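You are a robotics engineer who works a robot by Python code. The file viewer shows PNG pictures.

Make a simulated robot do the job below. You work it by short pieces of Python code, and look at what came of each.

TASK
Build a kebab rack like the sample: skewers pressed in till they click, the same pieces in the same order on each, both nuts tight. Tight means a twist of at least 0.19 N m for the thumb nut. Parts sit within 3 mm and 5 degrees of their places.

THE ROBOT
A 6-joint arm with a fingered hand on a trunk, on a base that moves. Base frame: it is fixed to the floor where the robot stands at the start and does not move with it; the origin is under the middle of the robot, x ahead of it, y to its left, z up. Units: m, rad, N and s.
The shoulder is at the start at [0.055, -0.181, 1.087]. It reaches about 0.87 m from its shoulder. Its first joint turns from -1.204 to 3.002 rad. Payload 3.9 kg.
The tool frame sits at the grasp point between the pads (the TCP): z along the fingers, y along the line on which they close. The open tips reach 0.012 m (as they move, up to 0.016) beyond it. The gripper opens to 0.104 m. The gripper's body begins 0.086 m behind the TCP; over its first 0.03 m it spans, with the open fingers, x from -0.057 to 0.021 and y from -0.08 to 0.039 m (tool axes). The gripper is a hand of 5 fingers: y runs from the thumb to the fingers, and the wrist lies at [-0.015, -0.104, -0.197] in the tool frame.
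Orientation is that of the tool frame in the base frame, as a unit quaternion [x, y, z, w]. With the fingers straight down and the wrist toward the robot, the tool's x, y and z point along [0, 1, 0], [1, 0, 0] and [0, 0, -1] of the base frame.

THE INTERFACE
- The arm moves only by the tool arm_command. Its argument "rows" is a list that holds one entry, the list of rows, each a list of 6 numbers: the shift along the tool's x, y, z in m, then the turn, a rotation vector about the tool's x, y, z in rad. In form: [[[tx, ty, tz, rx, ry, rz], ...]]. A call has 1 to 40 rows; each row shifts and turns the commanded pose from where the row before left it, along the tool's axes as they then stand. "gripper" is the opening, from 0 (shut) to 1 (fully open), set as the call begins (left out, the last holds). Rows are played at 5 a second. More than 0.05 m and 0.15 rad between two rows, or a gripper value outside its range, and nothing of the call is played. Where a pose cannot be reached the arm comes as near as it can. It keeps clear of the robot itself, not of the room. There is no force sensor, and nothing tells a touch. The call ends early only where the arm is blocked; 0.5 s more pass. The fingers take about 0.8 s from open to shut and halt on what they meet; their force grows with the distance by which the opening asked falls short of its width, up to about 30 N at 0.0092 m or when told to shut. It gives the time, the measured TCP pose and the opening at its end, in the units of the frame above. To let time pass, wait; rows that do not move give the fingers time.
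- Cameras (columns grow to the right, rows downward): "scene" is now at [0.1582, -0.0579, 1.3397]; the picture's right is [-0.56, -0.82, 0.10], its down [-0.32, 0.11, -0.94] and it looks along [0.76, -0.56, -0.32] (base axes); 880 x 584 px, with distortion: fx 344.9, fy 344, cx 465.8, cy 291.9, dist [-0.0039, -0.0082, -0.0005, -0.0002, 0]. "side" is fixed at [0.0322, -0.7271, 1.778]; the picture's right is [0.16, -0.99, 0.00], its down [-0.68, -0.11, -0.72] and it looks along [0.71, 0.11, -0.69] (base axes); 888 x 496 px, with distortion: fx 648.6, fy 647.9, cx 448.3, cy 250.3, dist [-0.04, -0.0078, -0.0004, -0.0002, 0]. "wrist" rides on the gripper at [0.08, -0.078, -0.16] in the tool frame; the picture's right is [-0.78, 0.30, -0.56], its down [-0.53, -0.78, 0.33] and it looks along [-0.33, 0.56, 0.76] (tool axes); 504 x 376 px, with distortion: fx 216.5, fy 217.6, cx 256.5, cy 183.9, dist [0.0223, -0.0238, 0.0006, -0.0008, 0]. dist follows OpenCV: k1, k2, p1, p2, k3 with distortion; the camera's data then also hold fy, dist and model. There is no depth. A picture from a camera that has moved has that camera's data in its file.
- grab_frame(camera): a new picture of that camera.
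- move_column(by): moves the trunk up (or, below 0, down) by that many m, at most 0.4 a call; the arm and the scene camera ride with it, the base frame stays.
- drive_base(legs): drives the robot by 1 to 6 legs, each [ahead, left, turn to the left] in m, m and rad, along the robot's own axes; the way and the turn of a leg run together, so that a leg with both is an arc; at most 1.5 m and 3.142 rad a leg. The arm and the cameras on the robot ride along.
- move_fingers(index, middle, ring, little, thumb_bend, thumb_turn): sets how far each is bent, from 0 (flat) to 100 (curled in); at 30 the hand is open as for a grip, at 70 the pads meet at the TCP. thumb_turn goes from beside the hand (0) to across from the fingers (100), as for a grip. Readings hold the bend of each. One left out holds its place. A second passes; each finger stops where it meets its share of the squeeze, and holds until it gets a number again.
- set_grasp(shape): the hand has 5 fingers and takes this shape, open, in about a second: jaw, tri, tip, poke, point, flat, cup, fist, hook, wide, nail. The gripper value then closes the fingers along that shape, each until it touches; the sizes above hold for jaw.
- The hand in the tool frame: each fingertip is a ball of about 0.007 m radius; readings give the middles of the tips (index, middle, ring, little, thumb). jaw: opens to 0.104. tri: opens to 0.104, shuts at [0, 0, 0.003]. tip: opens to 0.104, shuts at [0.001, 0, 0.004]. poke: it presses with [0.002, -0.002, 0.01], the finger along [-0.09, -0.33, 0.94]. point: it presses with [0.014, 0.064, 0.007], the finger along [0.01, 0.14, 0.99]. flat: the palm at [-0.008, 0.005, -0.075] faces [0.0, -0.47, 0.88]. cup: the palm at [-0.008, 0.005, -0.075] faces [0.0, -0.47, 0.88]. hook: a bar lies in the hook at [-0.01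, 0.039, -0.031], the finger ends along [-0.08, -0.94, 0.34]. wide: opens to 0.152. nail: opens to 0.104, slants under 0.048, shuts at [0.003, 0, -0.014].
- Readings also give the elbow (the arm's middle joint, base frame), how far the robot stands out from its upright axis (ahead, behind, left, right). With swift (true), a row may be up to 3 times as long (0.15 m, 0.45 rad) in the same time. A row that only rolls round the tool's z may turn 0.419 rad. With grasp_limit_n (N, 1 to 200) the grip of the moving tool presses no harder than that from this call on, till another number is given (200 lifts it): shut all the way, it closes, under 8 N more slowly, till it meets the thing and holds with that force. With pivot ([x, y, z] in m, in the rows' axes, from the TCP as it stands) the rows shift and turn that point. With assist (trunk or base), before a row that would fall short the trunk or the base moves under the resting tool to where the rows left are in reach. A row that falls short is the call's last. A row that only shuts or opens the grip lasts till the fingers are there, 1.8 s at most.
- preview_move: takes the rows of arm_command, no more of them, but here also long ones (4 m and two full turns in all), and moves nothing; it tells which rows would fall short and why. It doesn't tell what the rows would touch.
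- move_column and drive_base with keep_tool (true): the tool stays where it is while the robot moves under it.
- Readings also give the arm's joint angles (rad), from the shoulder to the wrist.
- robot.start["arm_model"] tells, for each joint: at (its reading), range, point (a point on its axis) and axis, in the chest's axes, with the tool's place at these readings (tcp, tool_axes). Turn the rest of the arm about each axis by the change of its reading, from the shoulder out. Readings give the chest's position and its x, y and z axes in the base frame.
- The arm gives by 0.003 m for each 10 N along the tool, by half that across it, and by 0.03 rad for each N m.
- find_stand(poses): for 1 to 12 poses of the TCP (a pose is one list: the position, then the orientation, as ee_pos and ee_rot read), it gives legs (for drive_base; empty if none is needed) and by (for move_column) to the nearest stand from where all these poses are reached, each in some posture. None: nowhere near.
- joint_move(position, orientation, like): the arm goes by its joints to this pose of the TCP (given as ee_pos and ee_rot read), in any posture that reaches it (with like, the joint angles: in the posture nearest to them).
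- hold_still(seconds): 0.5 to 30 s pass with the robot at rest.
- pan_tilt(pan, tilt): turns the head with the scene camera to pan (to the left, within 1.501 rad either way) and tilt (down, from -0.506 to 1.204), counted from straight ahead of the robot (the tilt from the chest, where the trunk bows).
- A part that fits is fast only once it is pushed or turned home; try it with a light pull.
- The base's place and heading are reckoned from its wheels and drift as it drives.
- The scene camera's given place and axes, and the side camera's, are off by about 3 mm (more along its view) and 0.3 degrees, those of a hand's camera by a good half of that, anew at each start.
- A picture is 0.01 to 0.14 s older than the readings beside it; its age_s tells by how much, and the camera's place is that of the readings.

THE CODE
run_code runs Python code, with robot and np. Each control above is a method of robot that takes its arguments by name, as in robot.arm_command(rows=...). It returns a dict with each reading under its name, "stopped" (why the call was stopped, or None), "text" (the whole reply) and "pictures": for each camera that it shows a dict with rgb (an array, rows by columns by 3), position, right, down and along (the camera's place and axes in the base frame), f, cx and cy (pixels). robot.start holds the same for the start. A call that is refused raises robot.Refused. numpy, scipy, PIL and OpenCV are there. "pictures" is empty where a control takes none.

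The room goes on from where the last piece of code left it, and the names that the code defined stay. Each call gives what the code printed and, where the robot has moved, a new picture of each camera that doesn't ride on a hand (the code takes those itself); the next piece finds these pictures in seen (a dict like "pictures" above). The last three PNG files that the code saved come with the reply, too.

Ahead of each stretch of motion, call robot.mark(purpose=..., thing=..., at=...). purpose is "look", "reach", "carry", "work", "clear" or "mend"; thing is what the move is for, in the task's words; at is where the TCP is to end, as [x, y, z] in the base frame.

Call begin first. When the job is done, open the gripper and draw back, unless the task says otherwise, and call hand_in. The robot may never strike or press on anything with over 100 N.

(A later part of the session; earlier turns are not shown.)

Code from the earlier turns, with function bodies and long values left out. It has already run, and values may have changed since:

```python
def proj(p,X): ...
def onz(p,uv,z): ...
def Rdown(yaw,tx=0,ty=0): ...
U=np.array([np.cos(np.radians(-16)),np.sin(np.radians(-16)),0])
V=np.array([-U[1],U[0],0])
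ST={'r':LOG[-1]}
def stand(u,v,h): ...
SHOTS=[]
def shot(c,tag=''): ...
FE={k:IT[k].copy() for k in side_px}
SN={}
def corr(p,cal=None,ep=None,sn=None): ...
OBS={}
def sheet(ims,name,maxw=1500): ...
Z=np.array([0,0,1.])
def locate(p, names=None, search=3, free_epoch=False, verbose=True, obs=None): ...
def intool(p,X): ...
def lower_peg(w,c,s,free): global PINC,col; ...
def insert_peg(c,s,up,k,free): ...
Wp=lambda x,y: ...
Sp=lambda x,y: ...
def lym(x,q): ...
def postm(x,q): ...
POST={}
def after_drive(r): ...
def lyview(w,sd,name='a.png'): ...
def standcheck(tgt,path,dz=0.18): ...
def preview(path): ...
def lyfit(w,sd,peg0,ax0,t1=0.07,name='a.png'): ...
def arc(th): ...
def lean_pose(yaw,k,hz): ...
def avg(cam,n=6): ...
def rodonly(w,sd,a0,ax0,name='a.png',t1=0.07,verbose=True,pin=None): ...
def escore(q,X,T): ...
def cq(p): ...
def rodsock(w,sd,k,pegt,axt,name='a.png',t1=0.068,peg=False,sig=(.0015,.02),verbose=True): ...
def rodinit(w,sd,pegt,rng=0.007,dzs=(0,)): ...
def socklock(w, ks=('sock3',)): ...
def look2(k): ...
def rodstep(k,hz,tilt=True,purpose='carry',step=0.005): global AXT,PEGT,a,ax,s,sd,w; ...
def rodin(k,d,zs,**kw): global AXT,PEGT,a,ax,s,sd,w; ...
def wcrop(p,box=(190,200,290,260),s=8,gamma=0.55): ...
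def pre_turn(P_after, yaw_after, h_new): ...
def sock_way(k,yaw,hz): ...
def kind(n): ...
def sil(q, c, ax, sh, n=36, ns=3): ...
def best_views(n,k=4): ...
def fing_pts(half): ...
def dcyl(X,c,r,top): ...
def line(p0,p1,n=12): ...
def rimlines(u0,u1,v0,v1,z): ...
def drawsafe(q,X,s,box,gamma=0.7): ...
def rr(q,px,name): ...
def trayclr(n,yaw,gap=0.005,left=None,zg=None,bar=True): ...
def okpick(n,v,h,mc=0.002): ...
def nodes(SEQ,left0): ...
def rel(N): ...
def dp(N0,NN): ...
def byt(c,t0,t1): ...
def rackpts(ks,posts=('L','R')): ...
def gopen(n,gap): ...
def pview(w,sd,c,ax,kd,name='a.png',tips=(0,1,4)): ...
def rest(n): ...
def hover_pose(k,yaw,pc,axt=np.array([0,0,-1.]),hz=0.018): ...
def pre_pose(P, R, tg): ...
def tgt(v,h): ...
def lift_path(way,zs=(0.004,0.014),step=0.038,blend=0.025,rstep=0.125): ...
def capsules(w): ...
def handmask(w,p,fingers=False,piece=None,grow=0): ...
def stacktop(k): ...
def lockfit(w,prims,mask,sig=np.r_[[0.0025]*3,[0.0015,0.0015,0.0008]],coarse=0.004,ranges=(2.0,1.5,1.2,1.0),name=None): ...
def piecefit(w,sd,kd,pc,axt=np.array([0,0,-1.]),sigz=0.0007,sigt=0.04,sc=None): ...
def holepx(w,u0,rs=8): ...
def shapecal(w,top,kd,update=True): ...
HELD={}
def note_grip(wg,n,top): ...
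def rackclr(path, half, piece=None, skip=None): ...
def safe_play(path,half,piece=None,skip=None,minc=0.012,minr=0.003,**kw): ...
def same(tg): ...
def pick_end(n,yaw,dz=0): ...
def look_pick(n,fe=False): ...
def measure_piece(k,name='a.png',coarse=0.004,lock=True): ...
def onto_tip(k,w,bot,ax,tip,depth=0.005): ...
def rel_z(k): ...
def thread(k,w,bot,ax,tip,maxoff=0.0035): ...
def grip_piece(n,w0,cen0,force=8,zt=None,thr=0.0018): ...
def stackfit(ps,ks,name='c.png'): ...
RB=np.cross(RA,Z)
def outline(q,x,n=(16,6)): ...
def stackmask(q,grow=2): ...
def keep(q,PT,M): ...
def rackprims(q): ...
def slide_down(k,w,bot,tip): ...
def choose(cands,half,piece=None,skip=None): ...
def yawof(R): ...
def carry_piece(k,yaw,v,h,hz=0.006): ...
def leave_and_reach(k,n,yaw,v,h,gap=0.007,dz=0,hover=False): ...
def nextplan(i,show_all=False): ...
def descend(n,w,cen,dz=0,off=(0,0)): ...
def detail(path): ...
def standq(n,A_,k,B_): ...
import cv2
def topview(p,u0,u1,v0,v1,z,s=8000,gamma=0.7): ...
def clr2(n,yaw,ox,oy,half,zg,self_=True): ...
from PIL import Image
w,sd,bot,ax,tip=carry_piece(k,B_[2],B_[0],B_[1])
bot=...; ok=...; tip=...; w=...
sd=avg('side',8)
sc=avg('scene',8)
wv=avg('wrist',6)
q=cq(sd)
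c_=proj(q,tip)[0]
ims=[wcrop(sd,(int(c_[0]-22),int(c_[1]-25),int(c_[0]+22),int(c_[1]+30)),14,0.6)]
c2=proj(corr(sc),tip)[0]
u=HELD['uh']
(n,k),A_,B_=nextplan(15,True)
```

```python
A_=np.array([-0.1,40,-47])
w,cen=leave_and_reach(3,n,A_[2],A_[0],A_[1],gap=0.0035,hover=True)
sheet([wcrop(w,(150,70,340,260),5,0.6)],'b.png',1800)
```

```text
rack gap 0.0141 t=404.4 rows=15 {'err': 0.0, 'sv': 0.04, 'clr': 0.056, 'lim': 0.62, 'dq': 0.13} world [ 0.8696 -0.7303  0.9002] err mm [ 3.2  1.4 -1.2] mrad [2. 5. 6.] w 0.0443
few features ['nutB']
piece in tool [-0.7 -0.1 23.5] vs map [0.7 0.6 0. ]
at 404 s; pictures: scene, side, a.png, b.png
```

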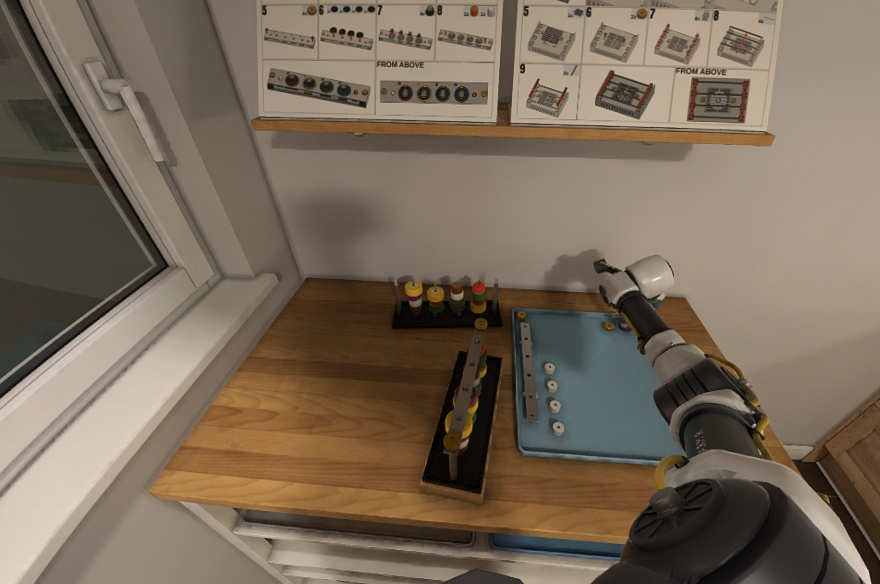

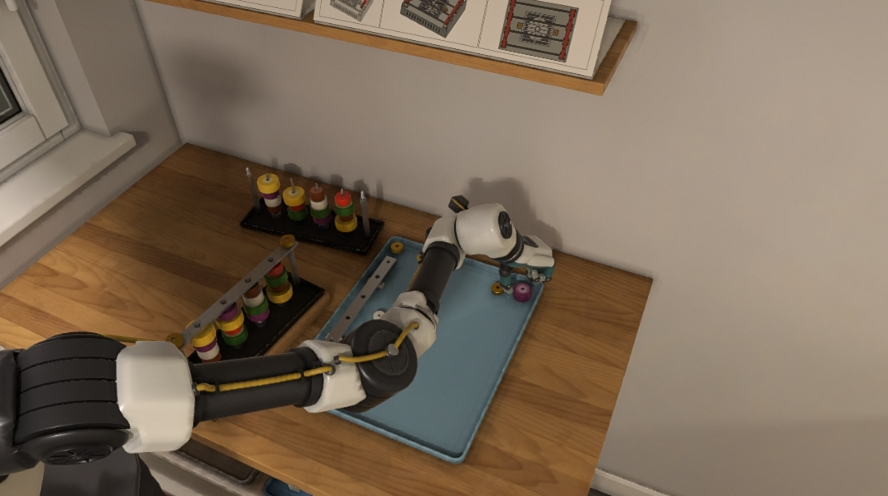

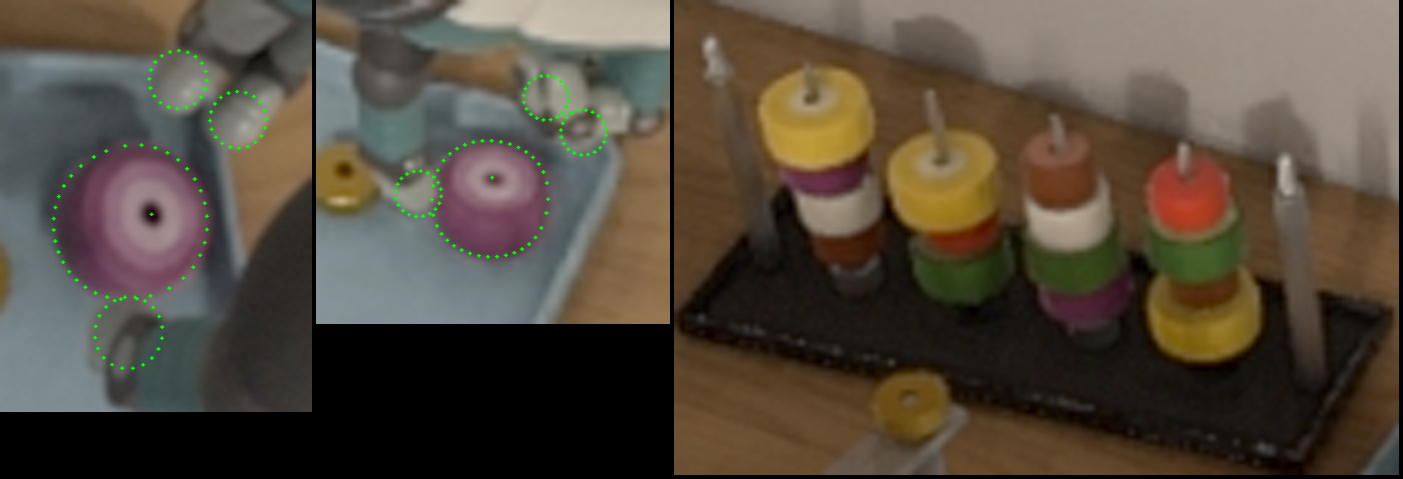

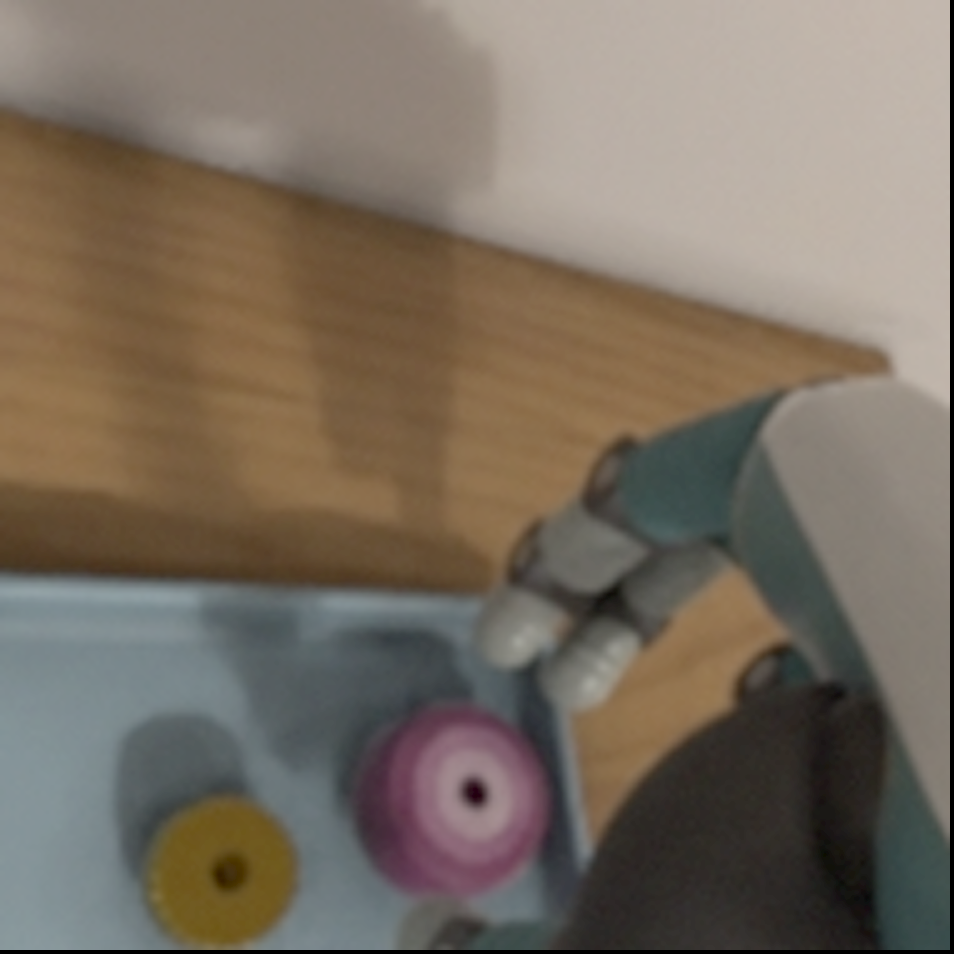

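```python
w,cen=descend(n,w,cen,dz=-0.0005,off=(0.0005,0.001))
print(ST['r']['fingertips'])
sheet([wcrop(w,(170,130,320,280),5,0.6),wcrop(shot('side'),(480,255,560,320),10,0.6)],'b.png',1800)
```

```text
t=405.6 rows=4 {'err': 0.0, 'sv': 0.039, 'clr': 0.038, 'lim': 0.79, 'dq': 0.04} world [ 0.8647 -0.7316  0.8828] err mm [ 0.5 -0.2 -0.6] mrad [0. 4. 6.] w 0.0443
few features ['nutB']
piece in tool [0.9 1.8 7.7] vs map [ 1.4 -1.9  0. ]
[[0.0096, 0.029, 0.0039], [-0.0092, 0.0285, 0.0032], [-0.0248, -0.0066, -0.056], [-0.0356, -0.0082, -0.0616], [-0.0003, -0.0299, 0.0034]]
at 406 s; pictures: scene, side, a.png, b.png
```

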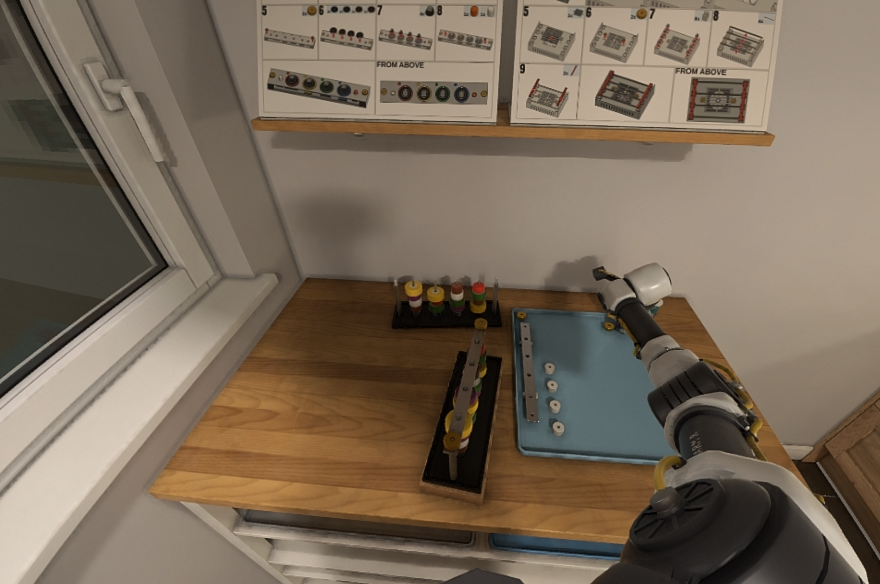

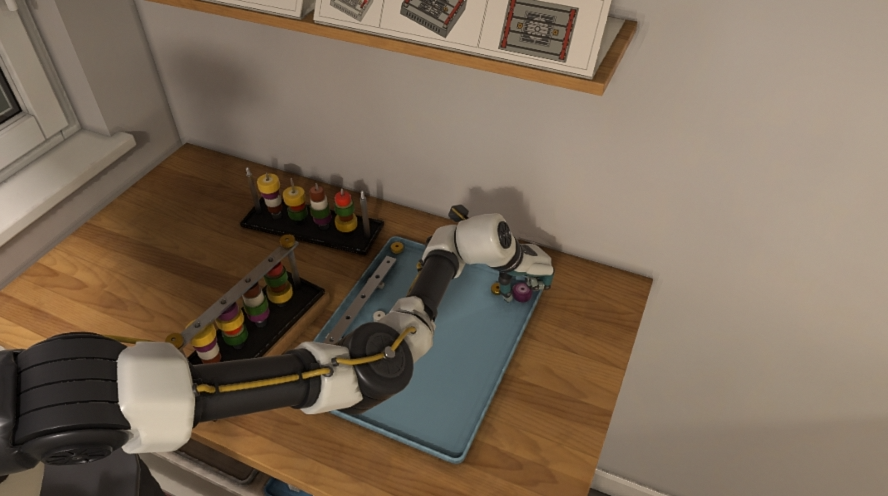

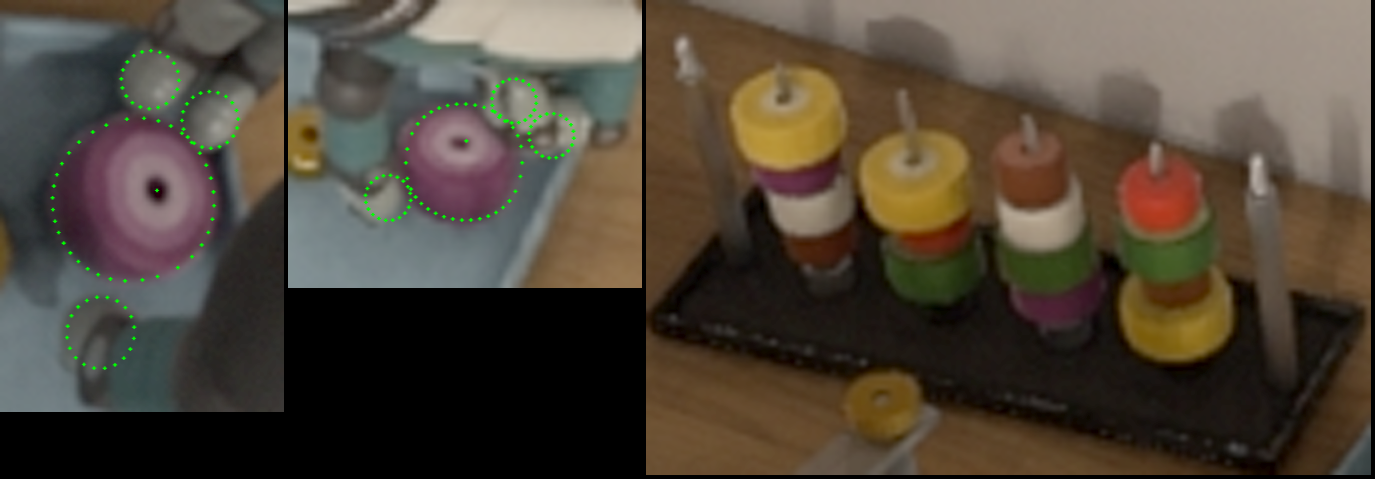

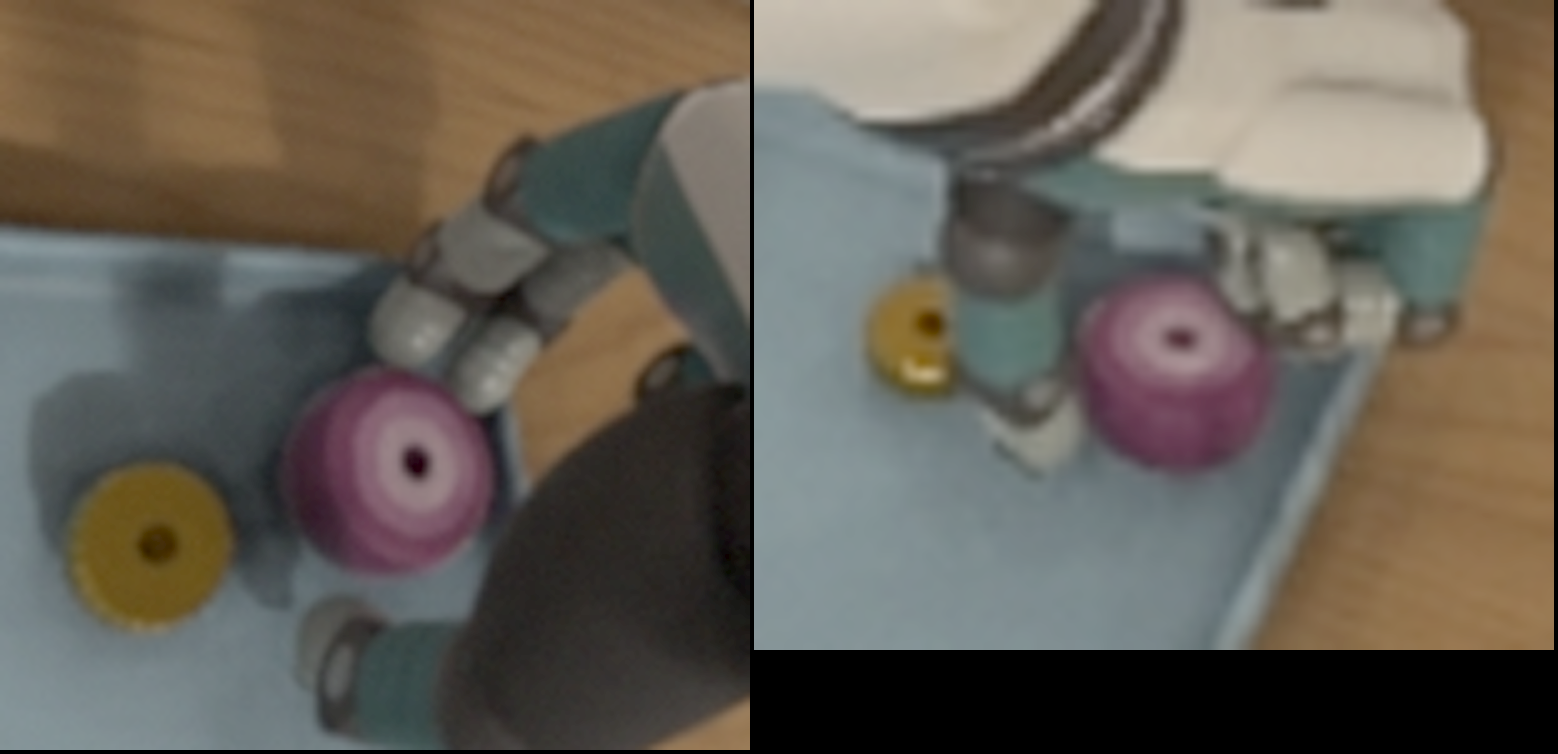

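```python
locate(w,[n,'nutB']);q=corr(w);T_=onz(q,holepx(w,proj(q,FE[n])[0],7),FE[n][2]);cen=T_-[0,0,0.0097];print('piece in tool',(intool(w,cen)*1e3).round(1),'vs map',((T_-FE[n])*1e3).round(1))
r=grip_piece(n,w,cen,thr=0.002)
w,sd,bot,ax,tip=carry_piece(k,B_[2],B_[0],B_[1]);ok=False
if np.linalg.norm(HELD['du'])<1.2: ok,w,bot,tip=thread(k,w,bot,ax,tip)
print(ok)
```

```text
shot 391: n=1 med=0.80 sn [ 0.3  1.  -0.6 -0.7  0.1 -0.2] ep [ 2.7  1.5 -3. ] out ['purpleF']
piece in tool [1.  1.7 7.5] vs map [ 0.4 -1.6  0. ]
t=407.1 rows=5 {'err': 0.0, 'sv': 0.037, 'clr': 0.036, 'lim': 0.73, 'dq': 0.09} world [ 0.8671 -0.7345  0.8798] err mm [ 0.7 -0.7 -0.9] mrad [0. 4. 6.] w 0.0329
few features ['nutB']
grip: top in tool [ 1.9 -2.1 -5.3] moved [ 0.5 -0.7  0. ]
z before/after -4.9 -5.3 top [ 1.9 -2.  -5.1] width 0.0329
rack gap 0.009 t=411.2 rows=19 {'err': 0.0, 'sv': 0.038, 'clr': 0.04, 'lim': 0.43, 'dq': 0.16} world [ 1.0088 -0.2526  1.0032] err mm [-0.  -0.6 -0.1] mrad [-2.  1.  0.] w 0.0306
width 0.0306 0.0329
lock [ 1.3 -0.2 -3.2 -1.7  0.8  0.2] n 106 mad 0.34
bottom hole - tip [ 0.57 -0.59  6.09] axis [-0.002 -0.001  1.   ] | hole px moved [0.11 0.15] | side: left,up [-0.7 -1.5] lower by 0.76
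t=412.4 rows=4 {'err': 0.0, 'sv': 0.059, 'clr': 0.06, 'lim': 0.64, 'dq': 0.01} world [ 1.0081 -0.2514  0.9937] err mm [-0.1  0.2  1.5] mrad [-1. -0.  0.] w 0.0306
lock [-0.2 -0.7 -2.3 -2.   0.4  0.1] n 100 mad 0.33
bottom hole - tip [-0.62  1.3  -4.61] axis [-0.003  0.002  1.   ] | hole px moved [0.11 0.09] | side: left,up [-0.5 -0.3] lower by 0.28
threaded dz lag 1.5
True
at 412 s; pictures: scene, side, a.png
```

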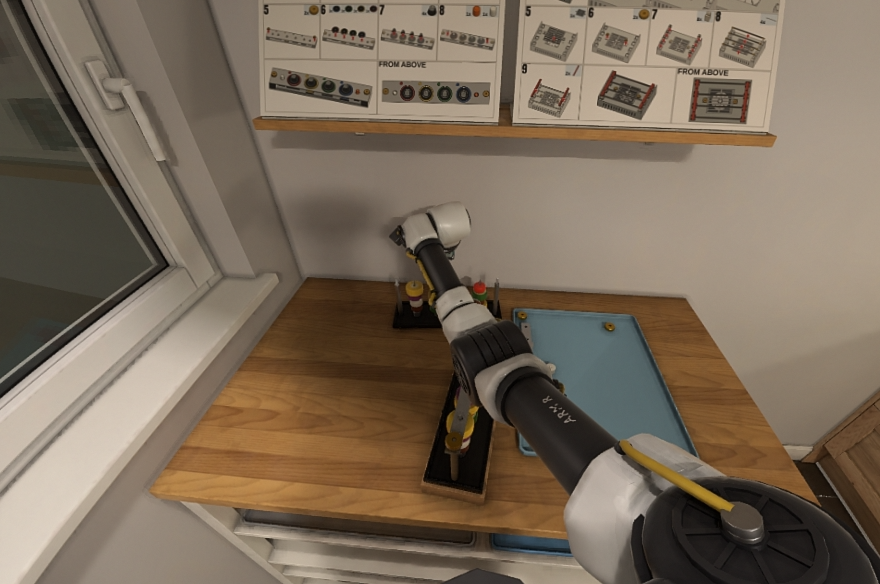

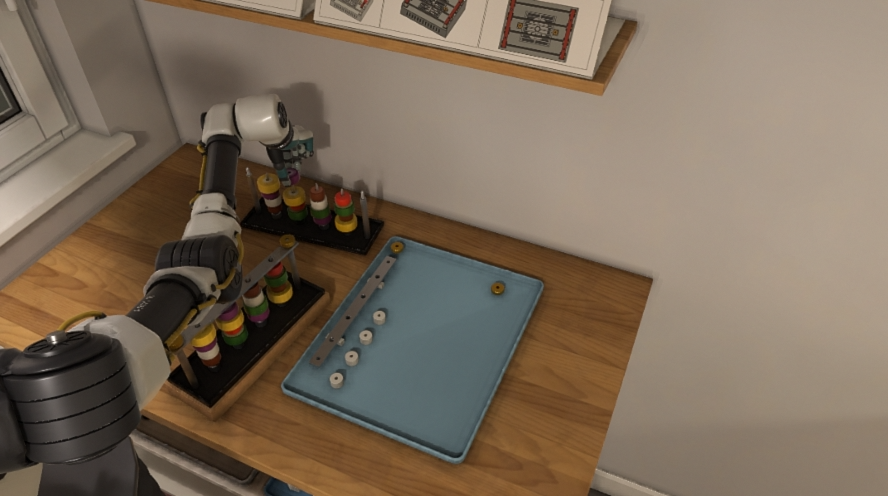

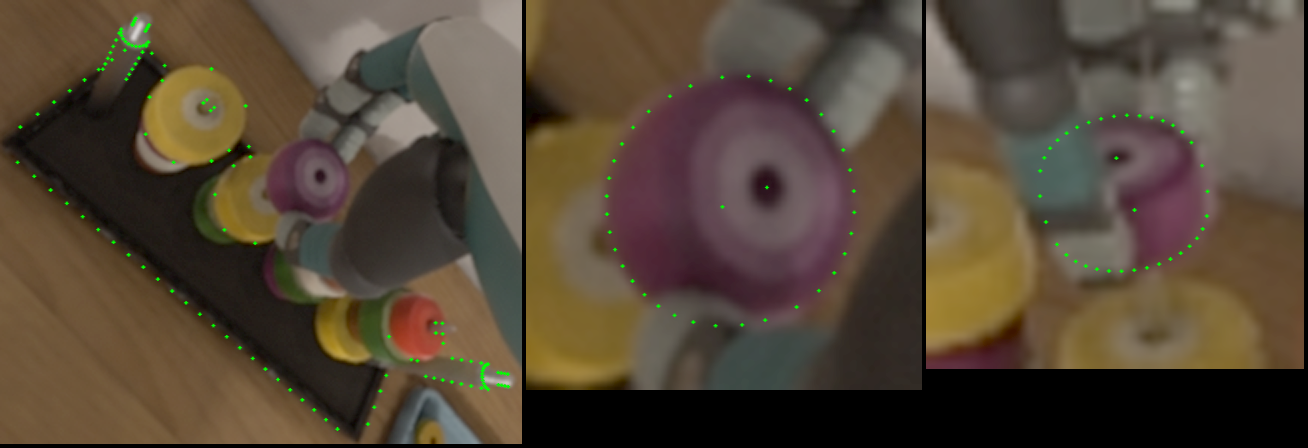

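```python
r=slide_down(1,w,bot,tip)
print({k_:np.round([v_@U,v_@V,v_[2]],4).tolist() for k_,v_ in FE.items()})
```

```text
t=413.6 rows=4 {'err': 0.0, 'sv': 0.054, 'clr': 0.055, 'lim': 0.63, 'dq': 0.03} world [ 1.0104 -0.2517  0.9624] err mm [1.7 0.8 1.5] mrad [-1. -0.  0.] w 0.0313
lowered 31 [[0.0083, 0.0219, 0.0041], [-0.0095, 0.0212, 0.004], [-0.0253, -0.0048, -0.0657], [-0.0373, -0.005, -0.0697], [0.0, -0.024, 0.0029]]
{'nutA': [1.046, -0.1922, 0.878], 'nutB': [1.0255, -0.4187, 0.878], 'sock1': [1.03, 0.0925, 0.8794], 'sock2': [1.0366, 0.0369, 0.8794], 'sock3': [1.0434, -0.0185, 0.8795], 'sock4': [1.0499, -0.0739, 0.8795], 'bar1': [0.7417, -0.2024, 0.8793], 'bar3': [0.8415, -0.2011, 0.8793], 'bar4': [0.8974, -0.2003, 0.8794], 'bar5': [0.9533, -0.1996, 0.8794], 'bar6': [0.9974, -0.1989, 0.8795], 'cup4': [0.8703, -0.2497, 0.8793], 'cup1': [0.7208, -0.2513, 0.8793], 'cup2': [0.7702, -0.2508, 0.8793], 'cup3': [0.8202, -0.2502, 0.8793]}
at 414 s; pictures: scene, side
```

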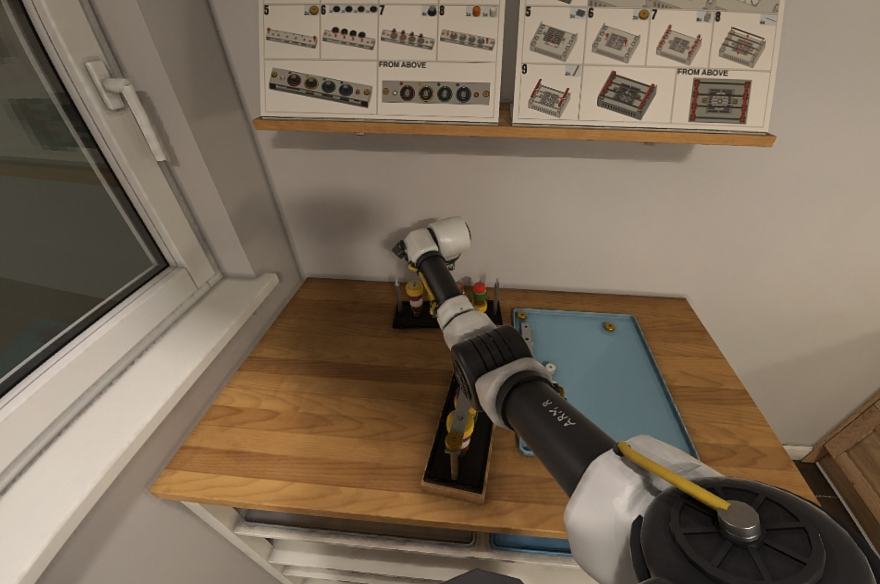

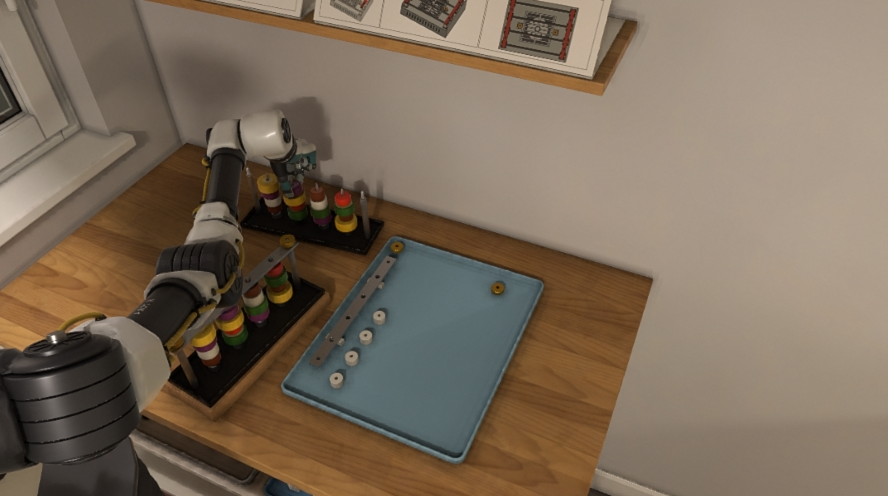

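```python
BC=(FE['bar1']+FE['bar6'])/2;BA=(FE['bar6']-FE['bar1']);print(np.linalg.norm(BA));BA/=np.linalg.norm(BA);BB=np.cross(Z,BA)
cand=[]
for p in SHOTS:
    if p['cam']=='wrist' and p['i'] in SN and len(OBS.get(p['i'],{}))>=4:
        q=corr(p);uv=proj(q,np.array([BC,FE['bar4'],FE['bar5']]));d=np.linalg.norm(q['position']-BC)
        if (uv>5).all() and (uv[:,0]<500).all() and (uv[:,1]<370).all(): cand.append((round(d,3),p['i'],np.round([(q['position']-BC)@BA,(q['position']-BC)@BB,(q['position']-BC)[2]],3).tolist(),[k_ for k_ in OBS[p['i']] if 'bar' in k_]))
for c_ in sorted(cand)[:25]: print(c_)
sd=avg('side',8)
sheet([wcrop(sd,(295,235,415,380),7,0.7),wcrop(sd,(155,225,310,365),6,0.7)],'a.png',1900)
```

```text
0.2556601518002198
(np.float64(0.171), 213, [0.045, -0.007, 0.165], ['bar6'])
(np.float64(0.185), 326, [-0.083, 0.014, 0.164], [])
(np.float64(0.185), 328, [-0.083, 0.014, 0.164], [])
(np.float64(0.201), 282, [-0.087, -0.075, 0.165], [])
(np.float64(0.211), 208, [0.046, -0.005, 0.206], [])
(np.float64(0.243), 251, [-0.169, -0.063, 0.162], ['bar6'])
(np.float64(0.244), 249, [-0.168, -0.065, 0.165], ['bar6'])
(np.float64(0.246), 15, [-0.009, 0.06, 0.238], [])
(np.float64(0.247), 11, [-0.009, 0.061, 0.239], [])
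(np.float64(0.247), 13, [-0.009, 0.061, 0.239], [])
(np.float64(0.247), 23, [-0.008, 0.059, 0.24], [])
(np.float64(0.249), 21, [-0.009, 0.058, 0.242], [])
(np.float64(0.254), 64, [-0.058, 0.062, 0.239], [])
(np.float64(0.255), 66, [-0.057, 0.064, 0.24], [])
(np.float64(0.268), 158, [-0.115, 0.061, 0.235], [])
(np.float64(0.268), 160, [-0.115, 0.06, 0.234], [])
(np.float64(0.273), 152, [-0.116, 0.063, 0.239], [])
(np.float64(0.273), 161, [-0.115, 0.06, 0.24], [])
(np.float64(0.274), 154, [-0.116, 0.065, 0.239], [])
(np.float64(0.275), 150, [-0.118, 0.063, 0.24], [])
(np.float64(0.279), 156, [-0.116, 0.065, 0.245], [])
(np.float64(0.282), 17, [-0.01, 0.061, 0.275], [])
(np.float64(0.286), 25, [-0.012, 0.06, 0.279], [])
(np.float64(0.289), 9, [-0.009, 0.061, 0.282], [])
(np.float64(0.289), 19, [-0.01, 0.061, 0.282], [])
at 414 s; pictures: a.png
```

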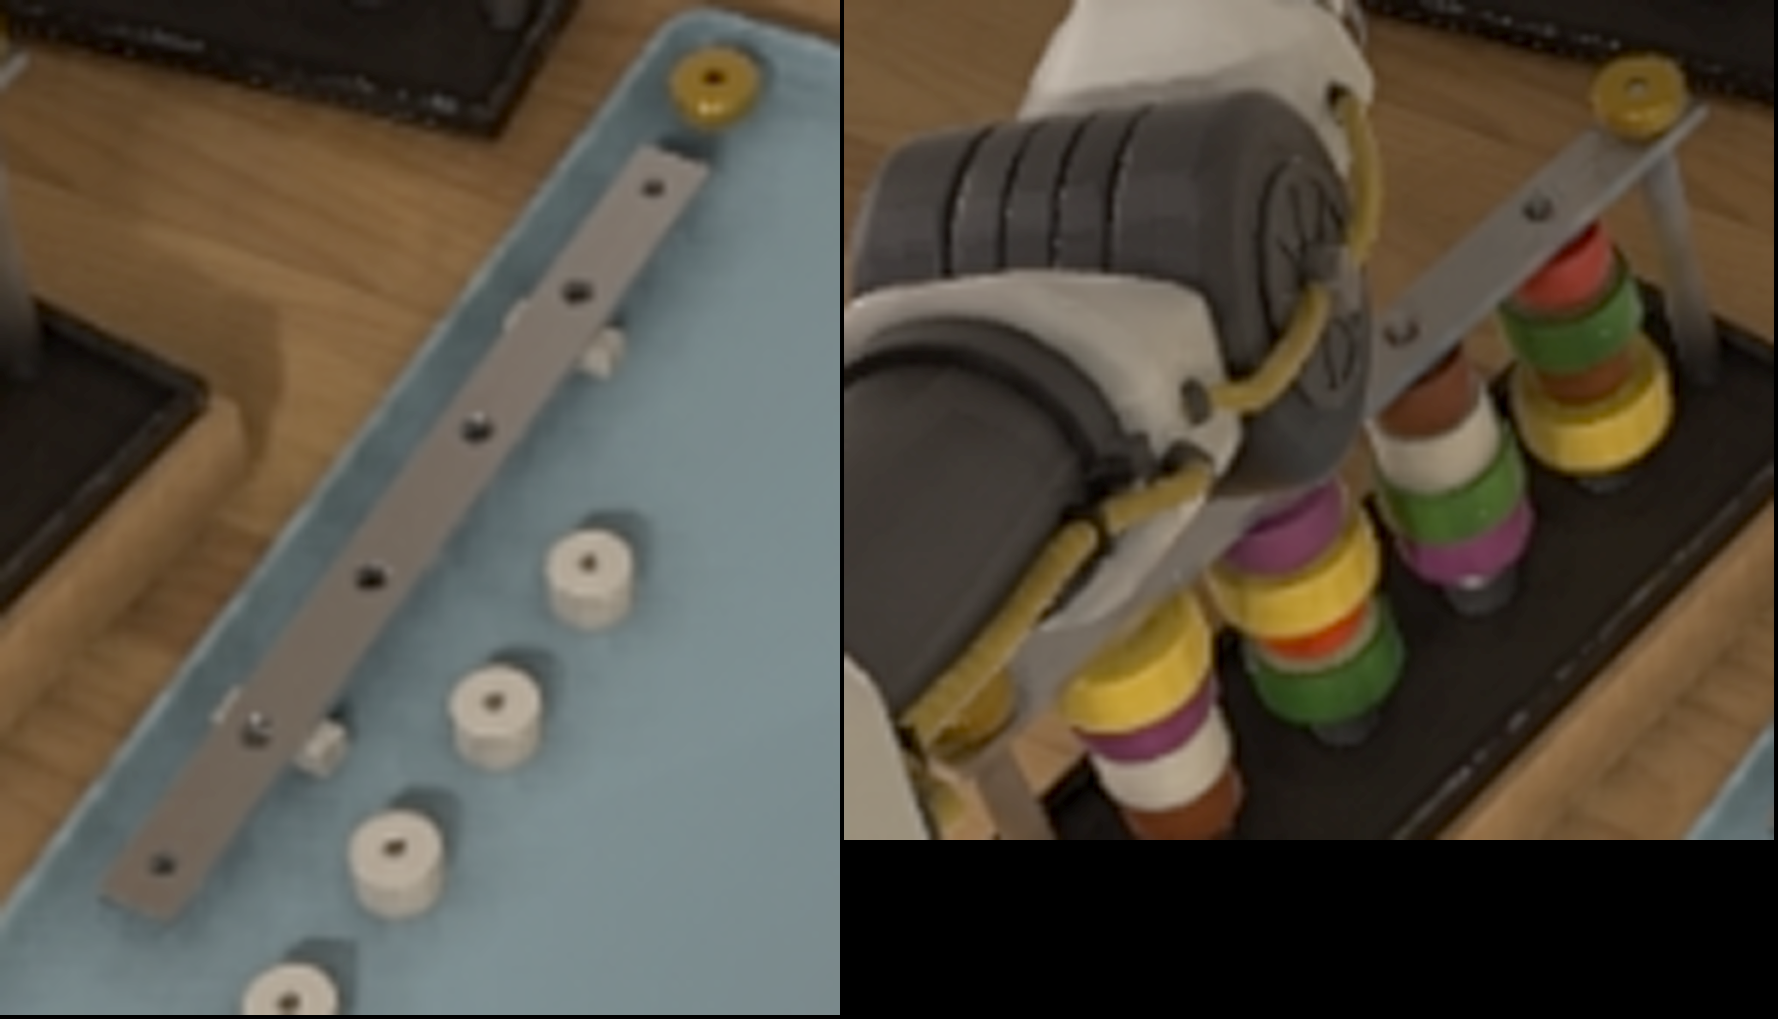

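```python
ims=[wcrop(SHOTS[i],(0,0,400,376),2.3,0.6) for i in(213,326)]
sheet(ims,'a.png',1900)
ims=[wcrop(SHOTS[i],(0,0,400,376),2.3,0.6) for i in(282,11)]
sheet(ims,'b.png',1900)
```

```text
at 414 s; pictures: a.png, b.png
```

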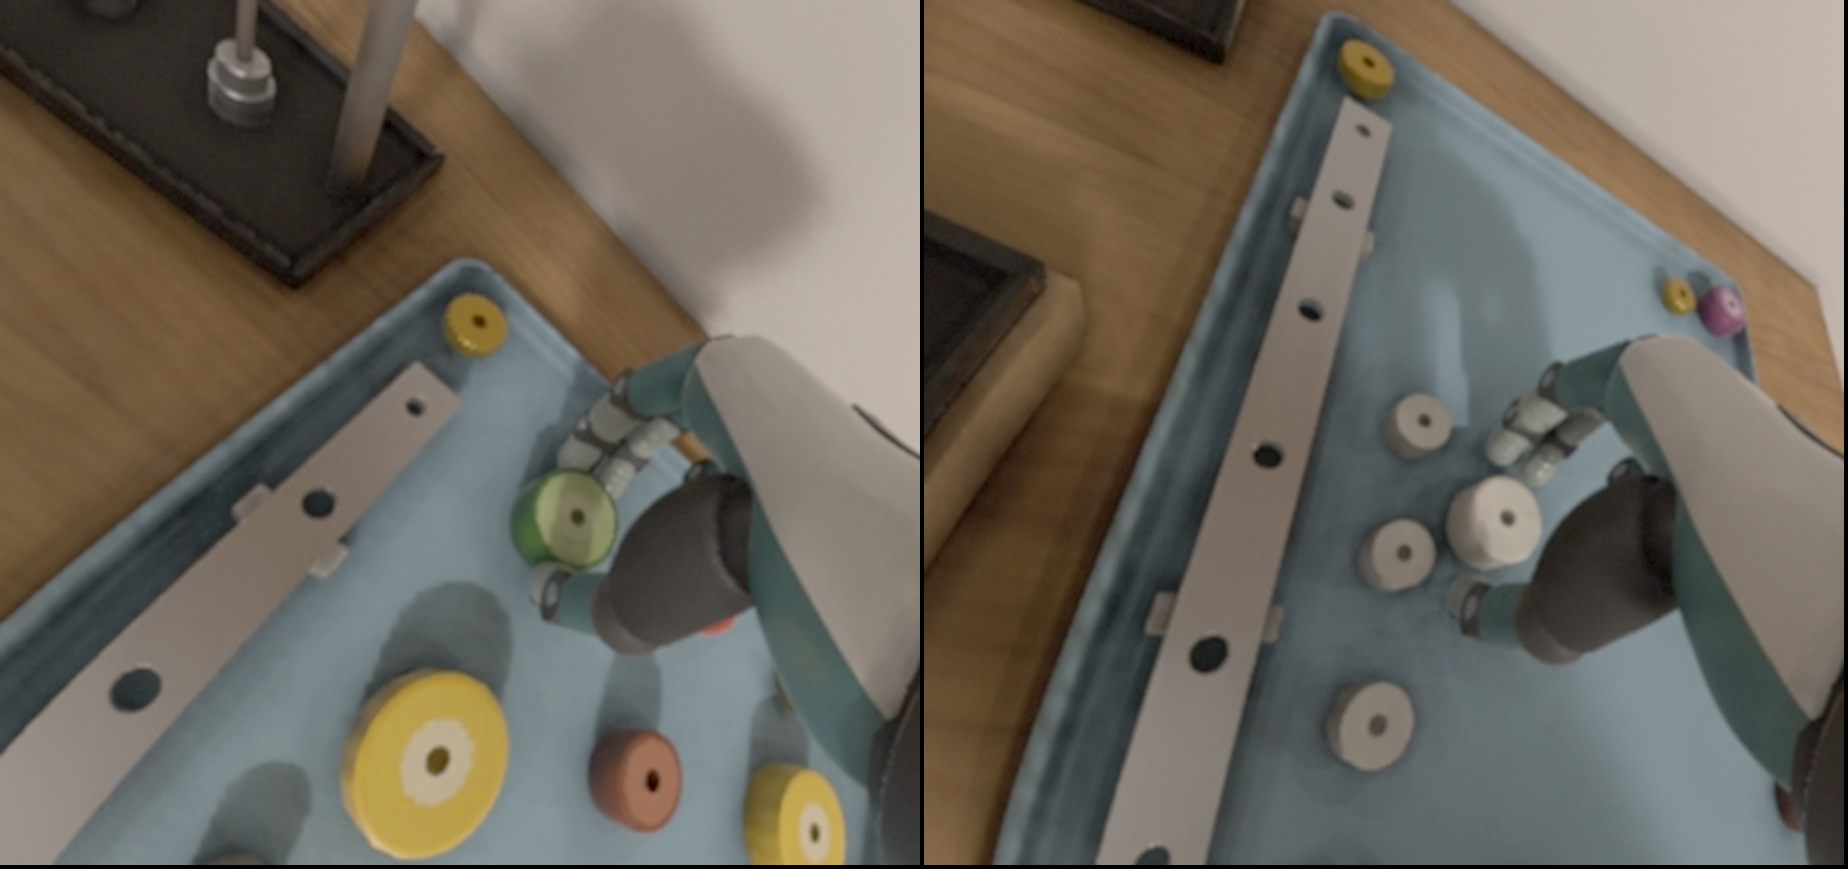

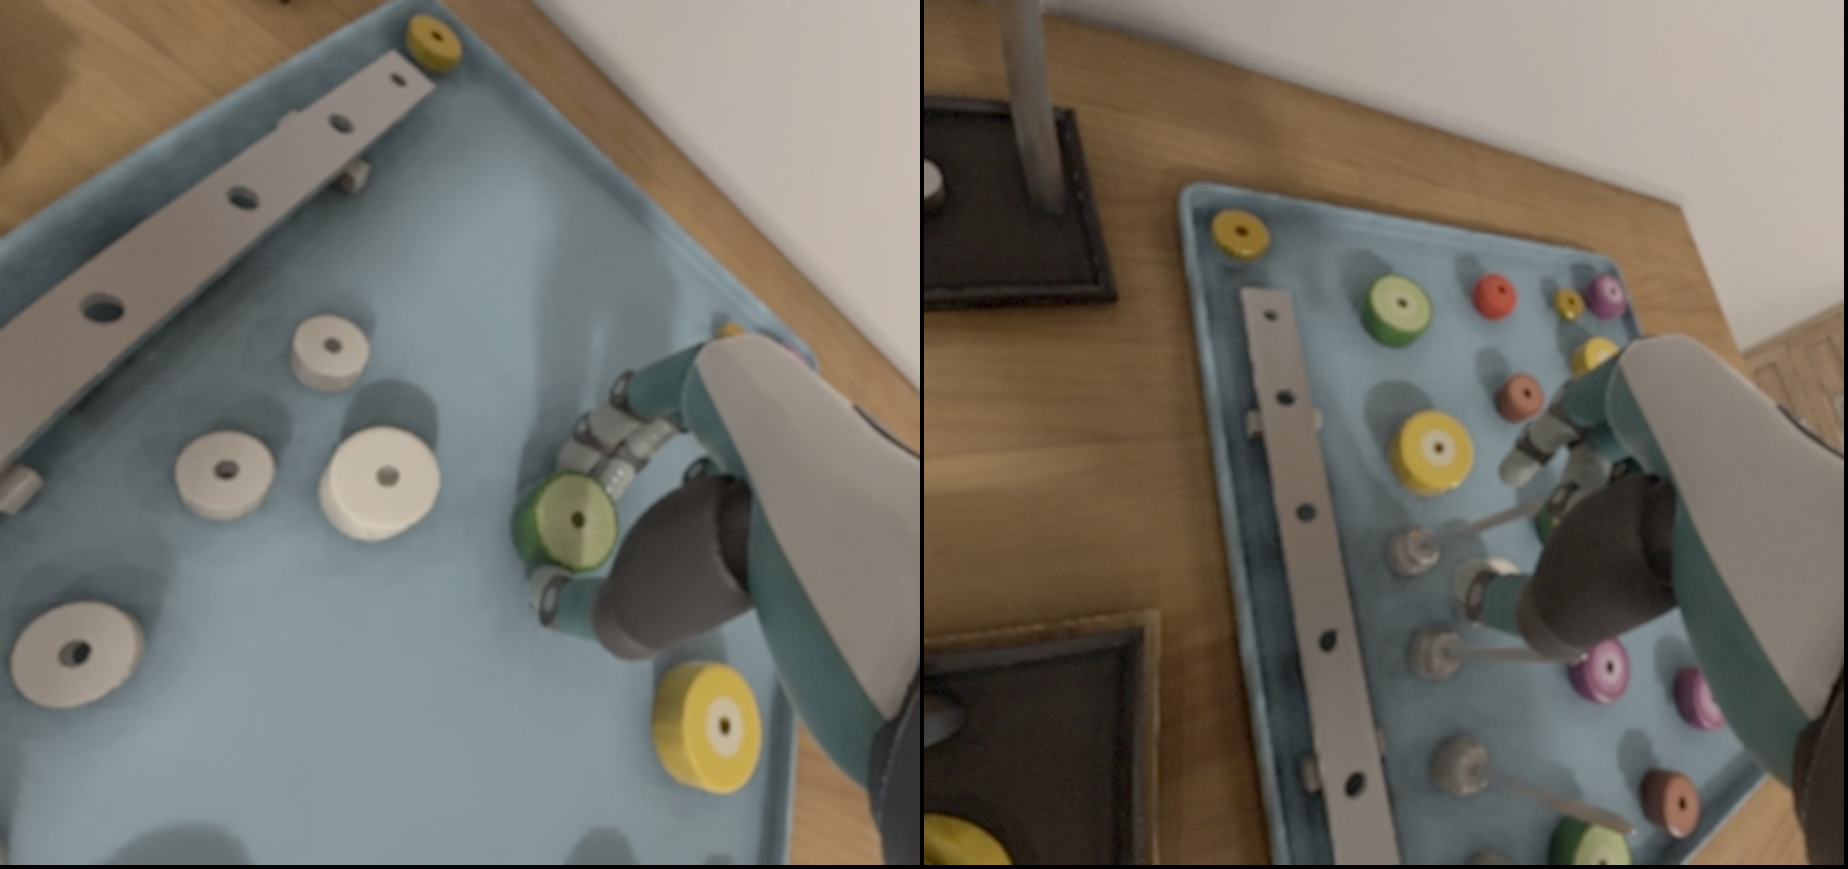

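```python
def rect(p,C,A,B,a0,a1,b0,b1,s=8000,gamma=0.7,grid=0.005):
    q=corr(p);as_=np.arange(a1,a0,-1/s);bs=np.arange(b1,b0,-1/s);aa,bb=np.meshgrid(as_,bs,indexing='ij')
    P=C+aa.reshape(-1,1)*A+bb.reshape(-1,1)*B;uv=proj(q,P).reshape(len(as_),len(bs),2).astype(np.float32)
    im=cv2.remap(np.asarray(p.get('rgbf',p['rgb'])).astype(np.float32),uv[...,0],uv[...,1],cv2.INTER_CUBIC);im=(255*(np.clip(im,0,255)/255)**gamma).astype(np.uint8)
    if grid:
        for a in np.arange(np.ceil(a0/grid),a1/grid)*grid:
            for b in np.arange(np.ceil(b0/grid),b1/grid)*grid: cv2.circle(im,(int(round((b1-b)*s)),int(round((a1-a)*s))),1 if abs(b)>1e-6 else 2,(255,0,0) if abs(b)<1e-6 else (0,255,0),-1)
    return Image.fromarray(im)
ims=[rect(SHOTS[i],BC,BA,BB,a0,a0+0.11,-0.02,0.035,s=8000) for i,a0 in((213,0.04),(326,-0.095),(282,-0.09),(11,-0.04))]
sheet(ims,'a.png',1900)
```

```text
Traceback (most recent call last):
  File "code210", line 10, in <module>
    sheet(ims,'a.png',1900)
    ~~~~~^^^^^^^^^^^^^^^^^^
  File "code25", line 58, in sheet
    if w+im.shape[1]>maxw and rows[-1]: rows.append([]);w=0
         ^^^^^^^^
AttributeError: 'Image' object has no attribute 'shape'. Did you mean: 'save'?
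at 414 s; pictures: none, as the robot has not moved
```

```python
_rect=rect
rect=lambda *a,**k: np.asarray(_rect(*a,**k))
ims=[rect(SHOTS[i],BC,BA,BB,a0,a0+0.11,-0.02,0.035,s=8000) for i,a0 in((213,0.04),(326,-0.095),(282,-0.09),(11,-0.04))]
sheet(ims,'a.png',1900)
```

```text
at 414 s; pictures: a.png
```

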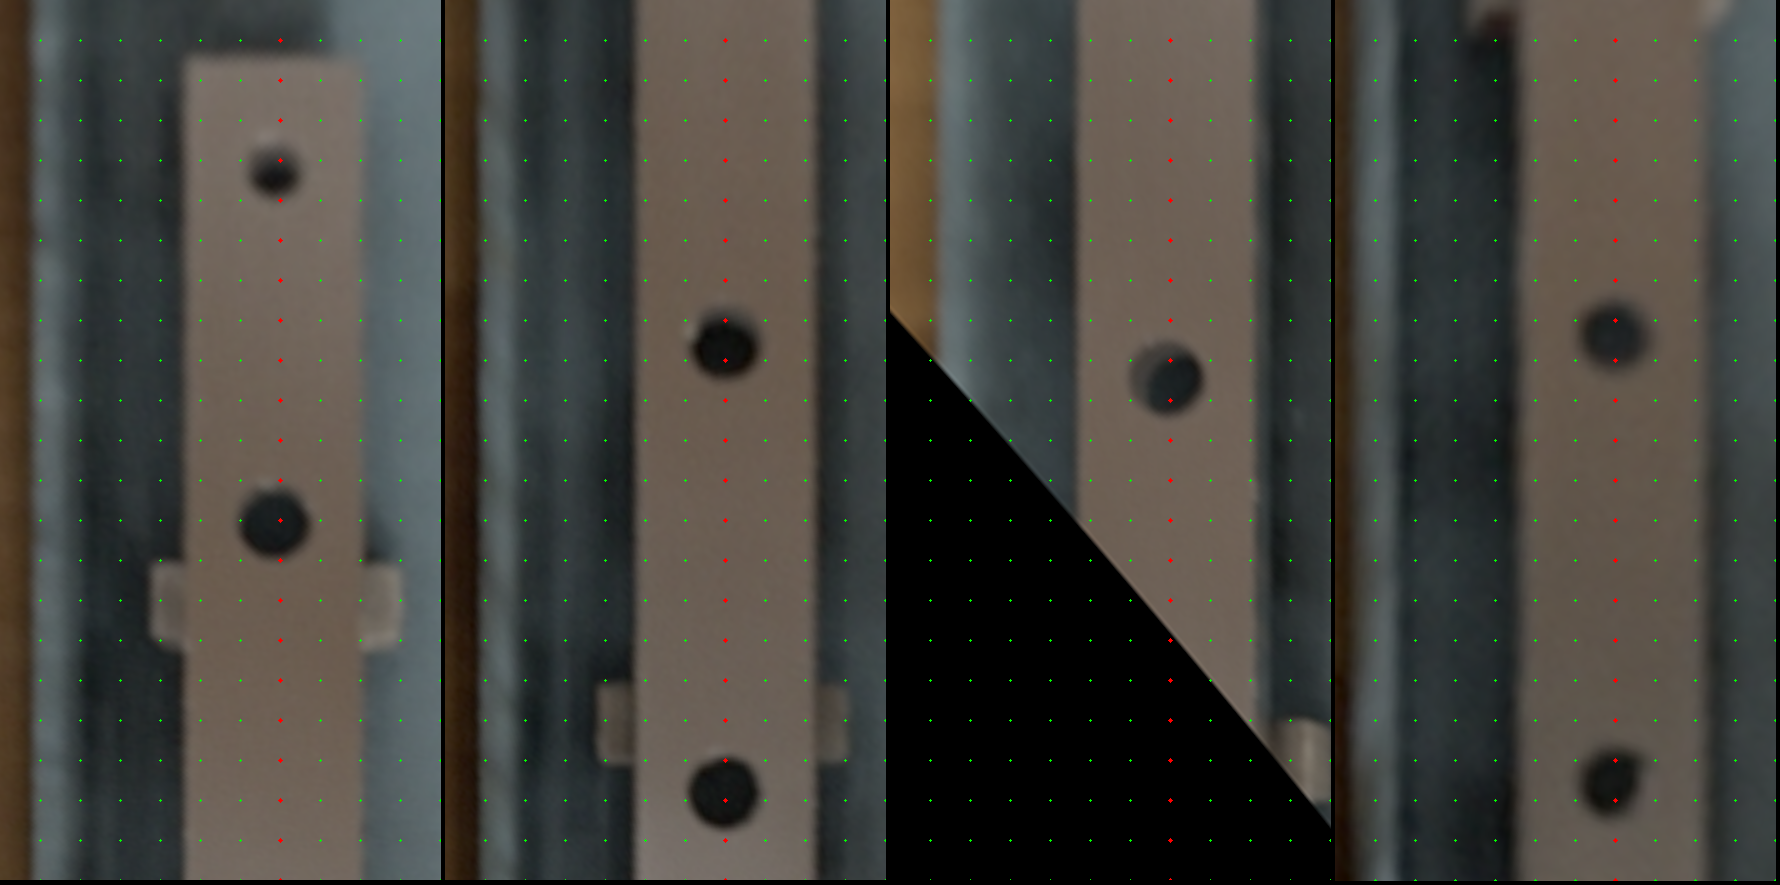

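```python
YB=np.degrees(np.arctan2(BB[1],BB[0]));YR=np.degrees(np.arctan2(RB[1],RB[0]));print(YB,YR,RB)
RCp=(np.r_[POST['L'][:2],0]+np.r_[POST['R'][:2],0])/2;print(RCp,np.linalg.norm(POST['L'][:2]-POST['R'][:2]))
def table(path,vs,hs,u=0.256,dz=0.18):
    for v_ in vs:
        o=[]
        for h_ in hs:
            c_=standcheck(stand(u,v_,h_),path,dz);o.append(f"{h_}:{c_['sv']*1e3:3.0f}/{c_['clr']*1e3:3.0f}/{c_['lim']:.2f}" if c_['err']<5e-4 else f'{h_}:     --     ')
        print(f'{v_:6.3f}',' | '.join(o))
print('pick');table([(np.r_[BC[:2],z_],Rdown(YB)) for z_ in(0.881,0.92,0.97)],(0.075,0.05,0.025,0,-0.025,-0.05,-0.1),(15,20,25,30,35,40,45))
print('place');table([(np.r_[RCp[:2],z_],Rdown(YR)) for z_ in(0.977,1.0,1.02)],(0.075,0.05,0.025,0,-0.025,-0.05,-0.1),(15,20,25,30,35,40,45))
```

```text
74.77452725890556 -9.175448489448858 [ 0.9872 -0.1595  0.    ]
[ 1.0023 -0.2779  0.    ] 0.25535693861267234
pick
 0.075 15: 30/ 36/0.10 | 20: 41/ 36/0.15 | 25: 44/ 36/0.26 | 30: 38/ 36/0.45 | 35: 11/ 36/0.56 | 40:     --      | 45:     --     
 0.050 15: 40/ 36/0.10 | 20: 47/ 36/0.16 | 25: 50/ 36/0.27 | 30: 41/ 36/0.46 | 35: 15/ 36/0.66 | 40:     --      | 45:     --     
 0.025 15: 46/ 36/0.11 | 20: 53/ 36/0.16 | 25: 55/ 36/0.27 | 30: 45/ 36/0.46 | 35: 20/ 36/0.69 | 40:     --      | 45:     --     
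 0.000 15: 52/ 36/0.11 | 20: 58/ 36/0.16 | 25: 59/ 36/0.27 | 30: 49/ 36/0.45 | 35: 26/ 36/0.69 | 40:     --      | 45:     --     
-0.025 15: 56/ 36/0.11 | 20: 62/ 36/0.16 | 25: 63/ 36/0.26 | 30: 53/ 36/0.43 | 35: 33/ 36/0.68 | 40:     --      | 45:     --     
-0.050 15: 60/ 36/0.11 | 20: 66/ 36/0.16 | 25: 67/ 36/0.25 | 30: 58/ 36/0.40 | 35: 40/ 36/0.65 | 40:     --      | 45:     --     
-0.100 15: 65/ 36/0.12 | 20: 72/ 36/0.15 | 25: 74/ 36/0.22 | 30: 67/ 36/0.34 | 35: 52/ 36/0.54 | 40: 25/ 36/0.81 | 45:     --     
place
 0.075 15: 28/ 70/0.43 | 20: 53/ 56/0.53 | 25: 68/ 32/0.64 | 30: 77/ 14/0.64 | 35: 80/  2/0.59 | 40: 75/  1/0.57 | 45: 62/ 22/0.60
 0.050 15: 17/ 70/0.31 | 20: 48/ 62/0.49 | 25: 65/ 35/0.59 | 30: 76/ 17/0.65 | 35: 81/  5/0.60 | 40: 78/  0/0.57 | 45: 68/ 15/0.57
 0.025 15:     --      | 20: 41/ 70/0.45 | 25: 61/ 42/0.55 | 30: 73/ 22/0.65 | 35: 80/  8/0.61 | 40: 81/  2/0.57 | 45: 73/ 11/0.55
 0.000 15:     --      | 20: 31/ 70/0.41 | 25: 55/ 51/0.50 | 30: 69/ 29/0.61 | 35: 79/ 14/0.63 | 40: 82/  5/0.58 | 45: 77/ 10/0.55
-0.025 15:     --      | 20: 12/ 70/0.24 | 25: 46/ 64/0.46 | 30: 64/ 39/0.56 | 35: 75/ 23/0.65 | 40: 81/ 11/0.59 | 45: 80/ 11/0.55
-0.050 15:     --      | 20:     --      | 25: 34/ 70/0.42 | 30: 56/ 51/0.52 | 35: 70/ 33/0.62 | 40: 79/ 19/0.61 | 45: 81/ 15/0.56
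-0.100 15:     --      | 20:     --      | 25:     --      | 30: 31/ 70/0.43 | 35: 54/ 61/0.54 | 40: 68/ 42/0.64 | 45: 77/ 30/0.61
at 414 s; pictures: none, as the robot has not moved
```

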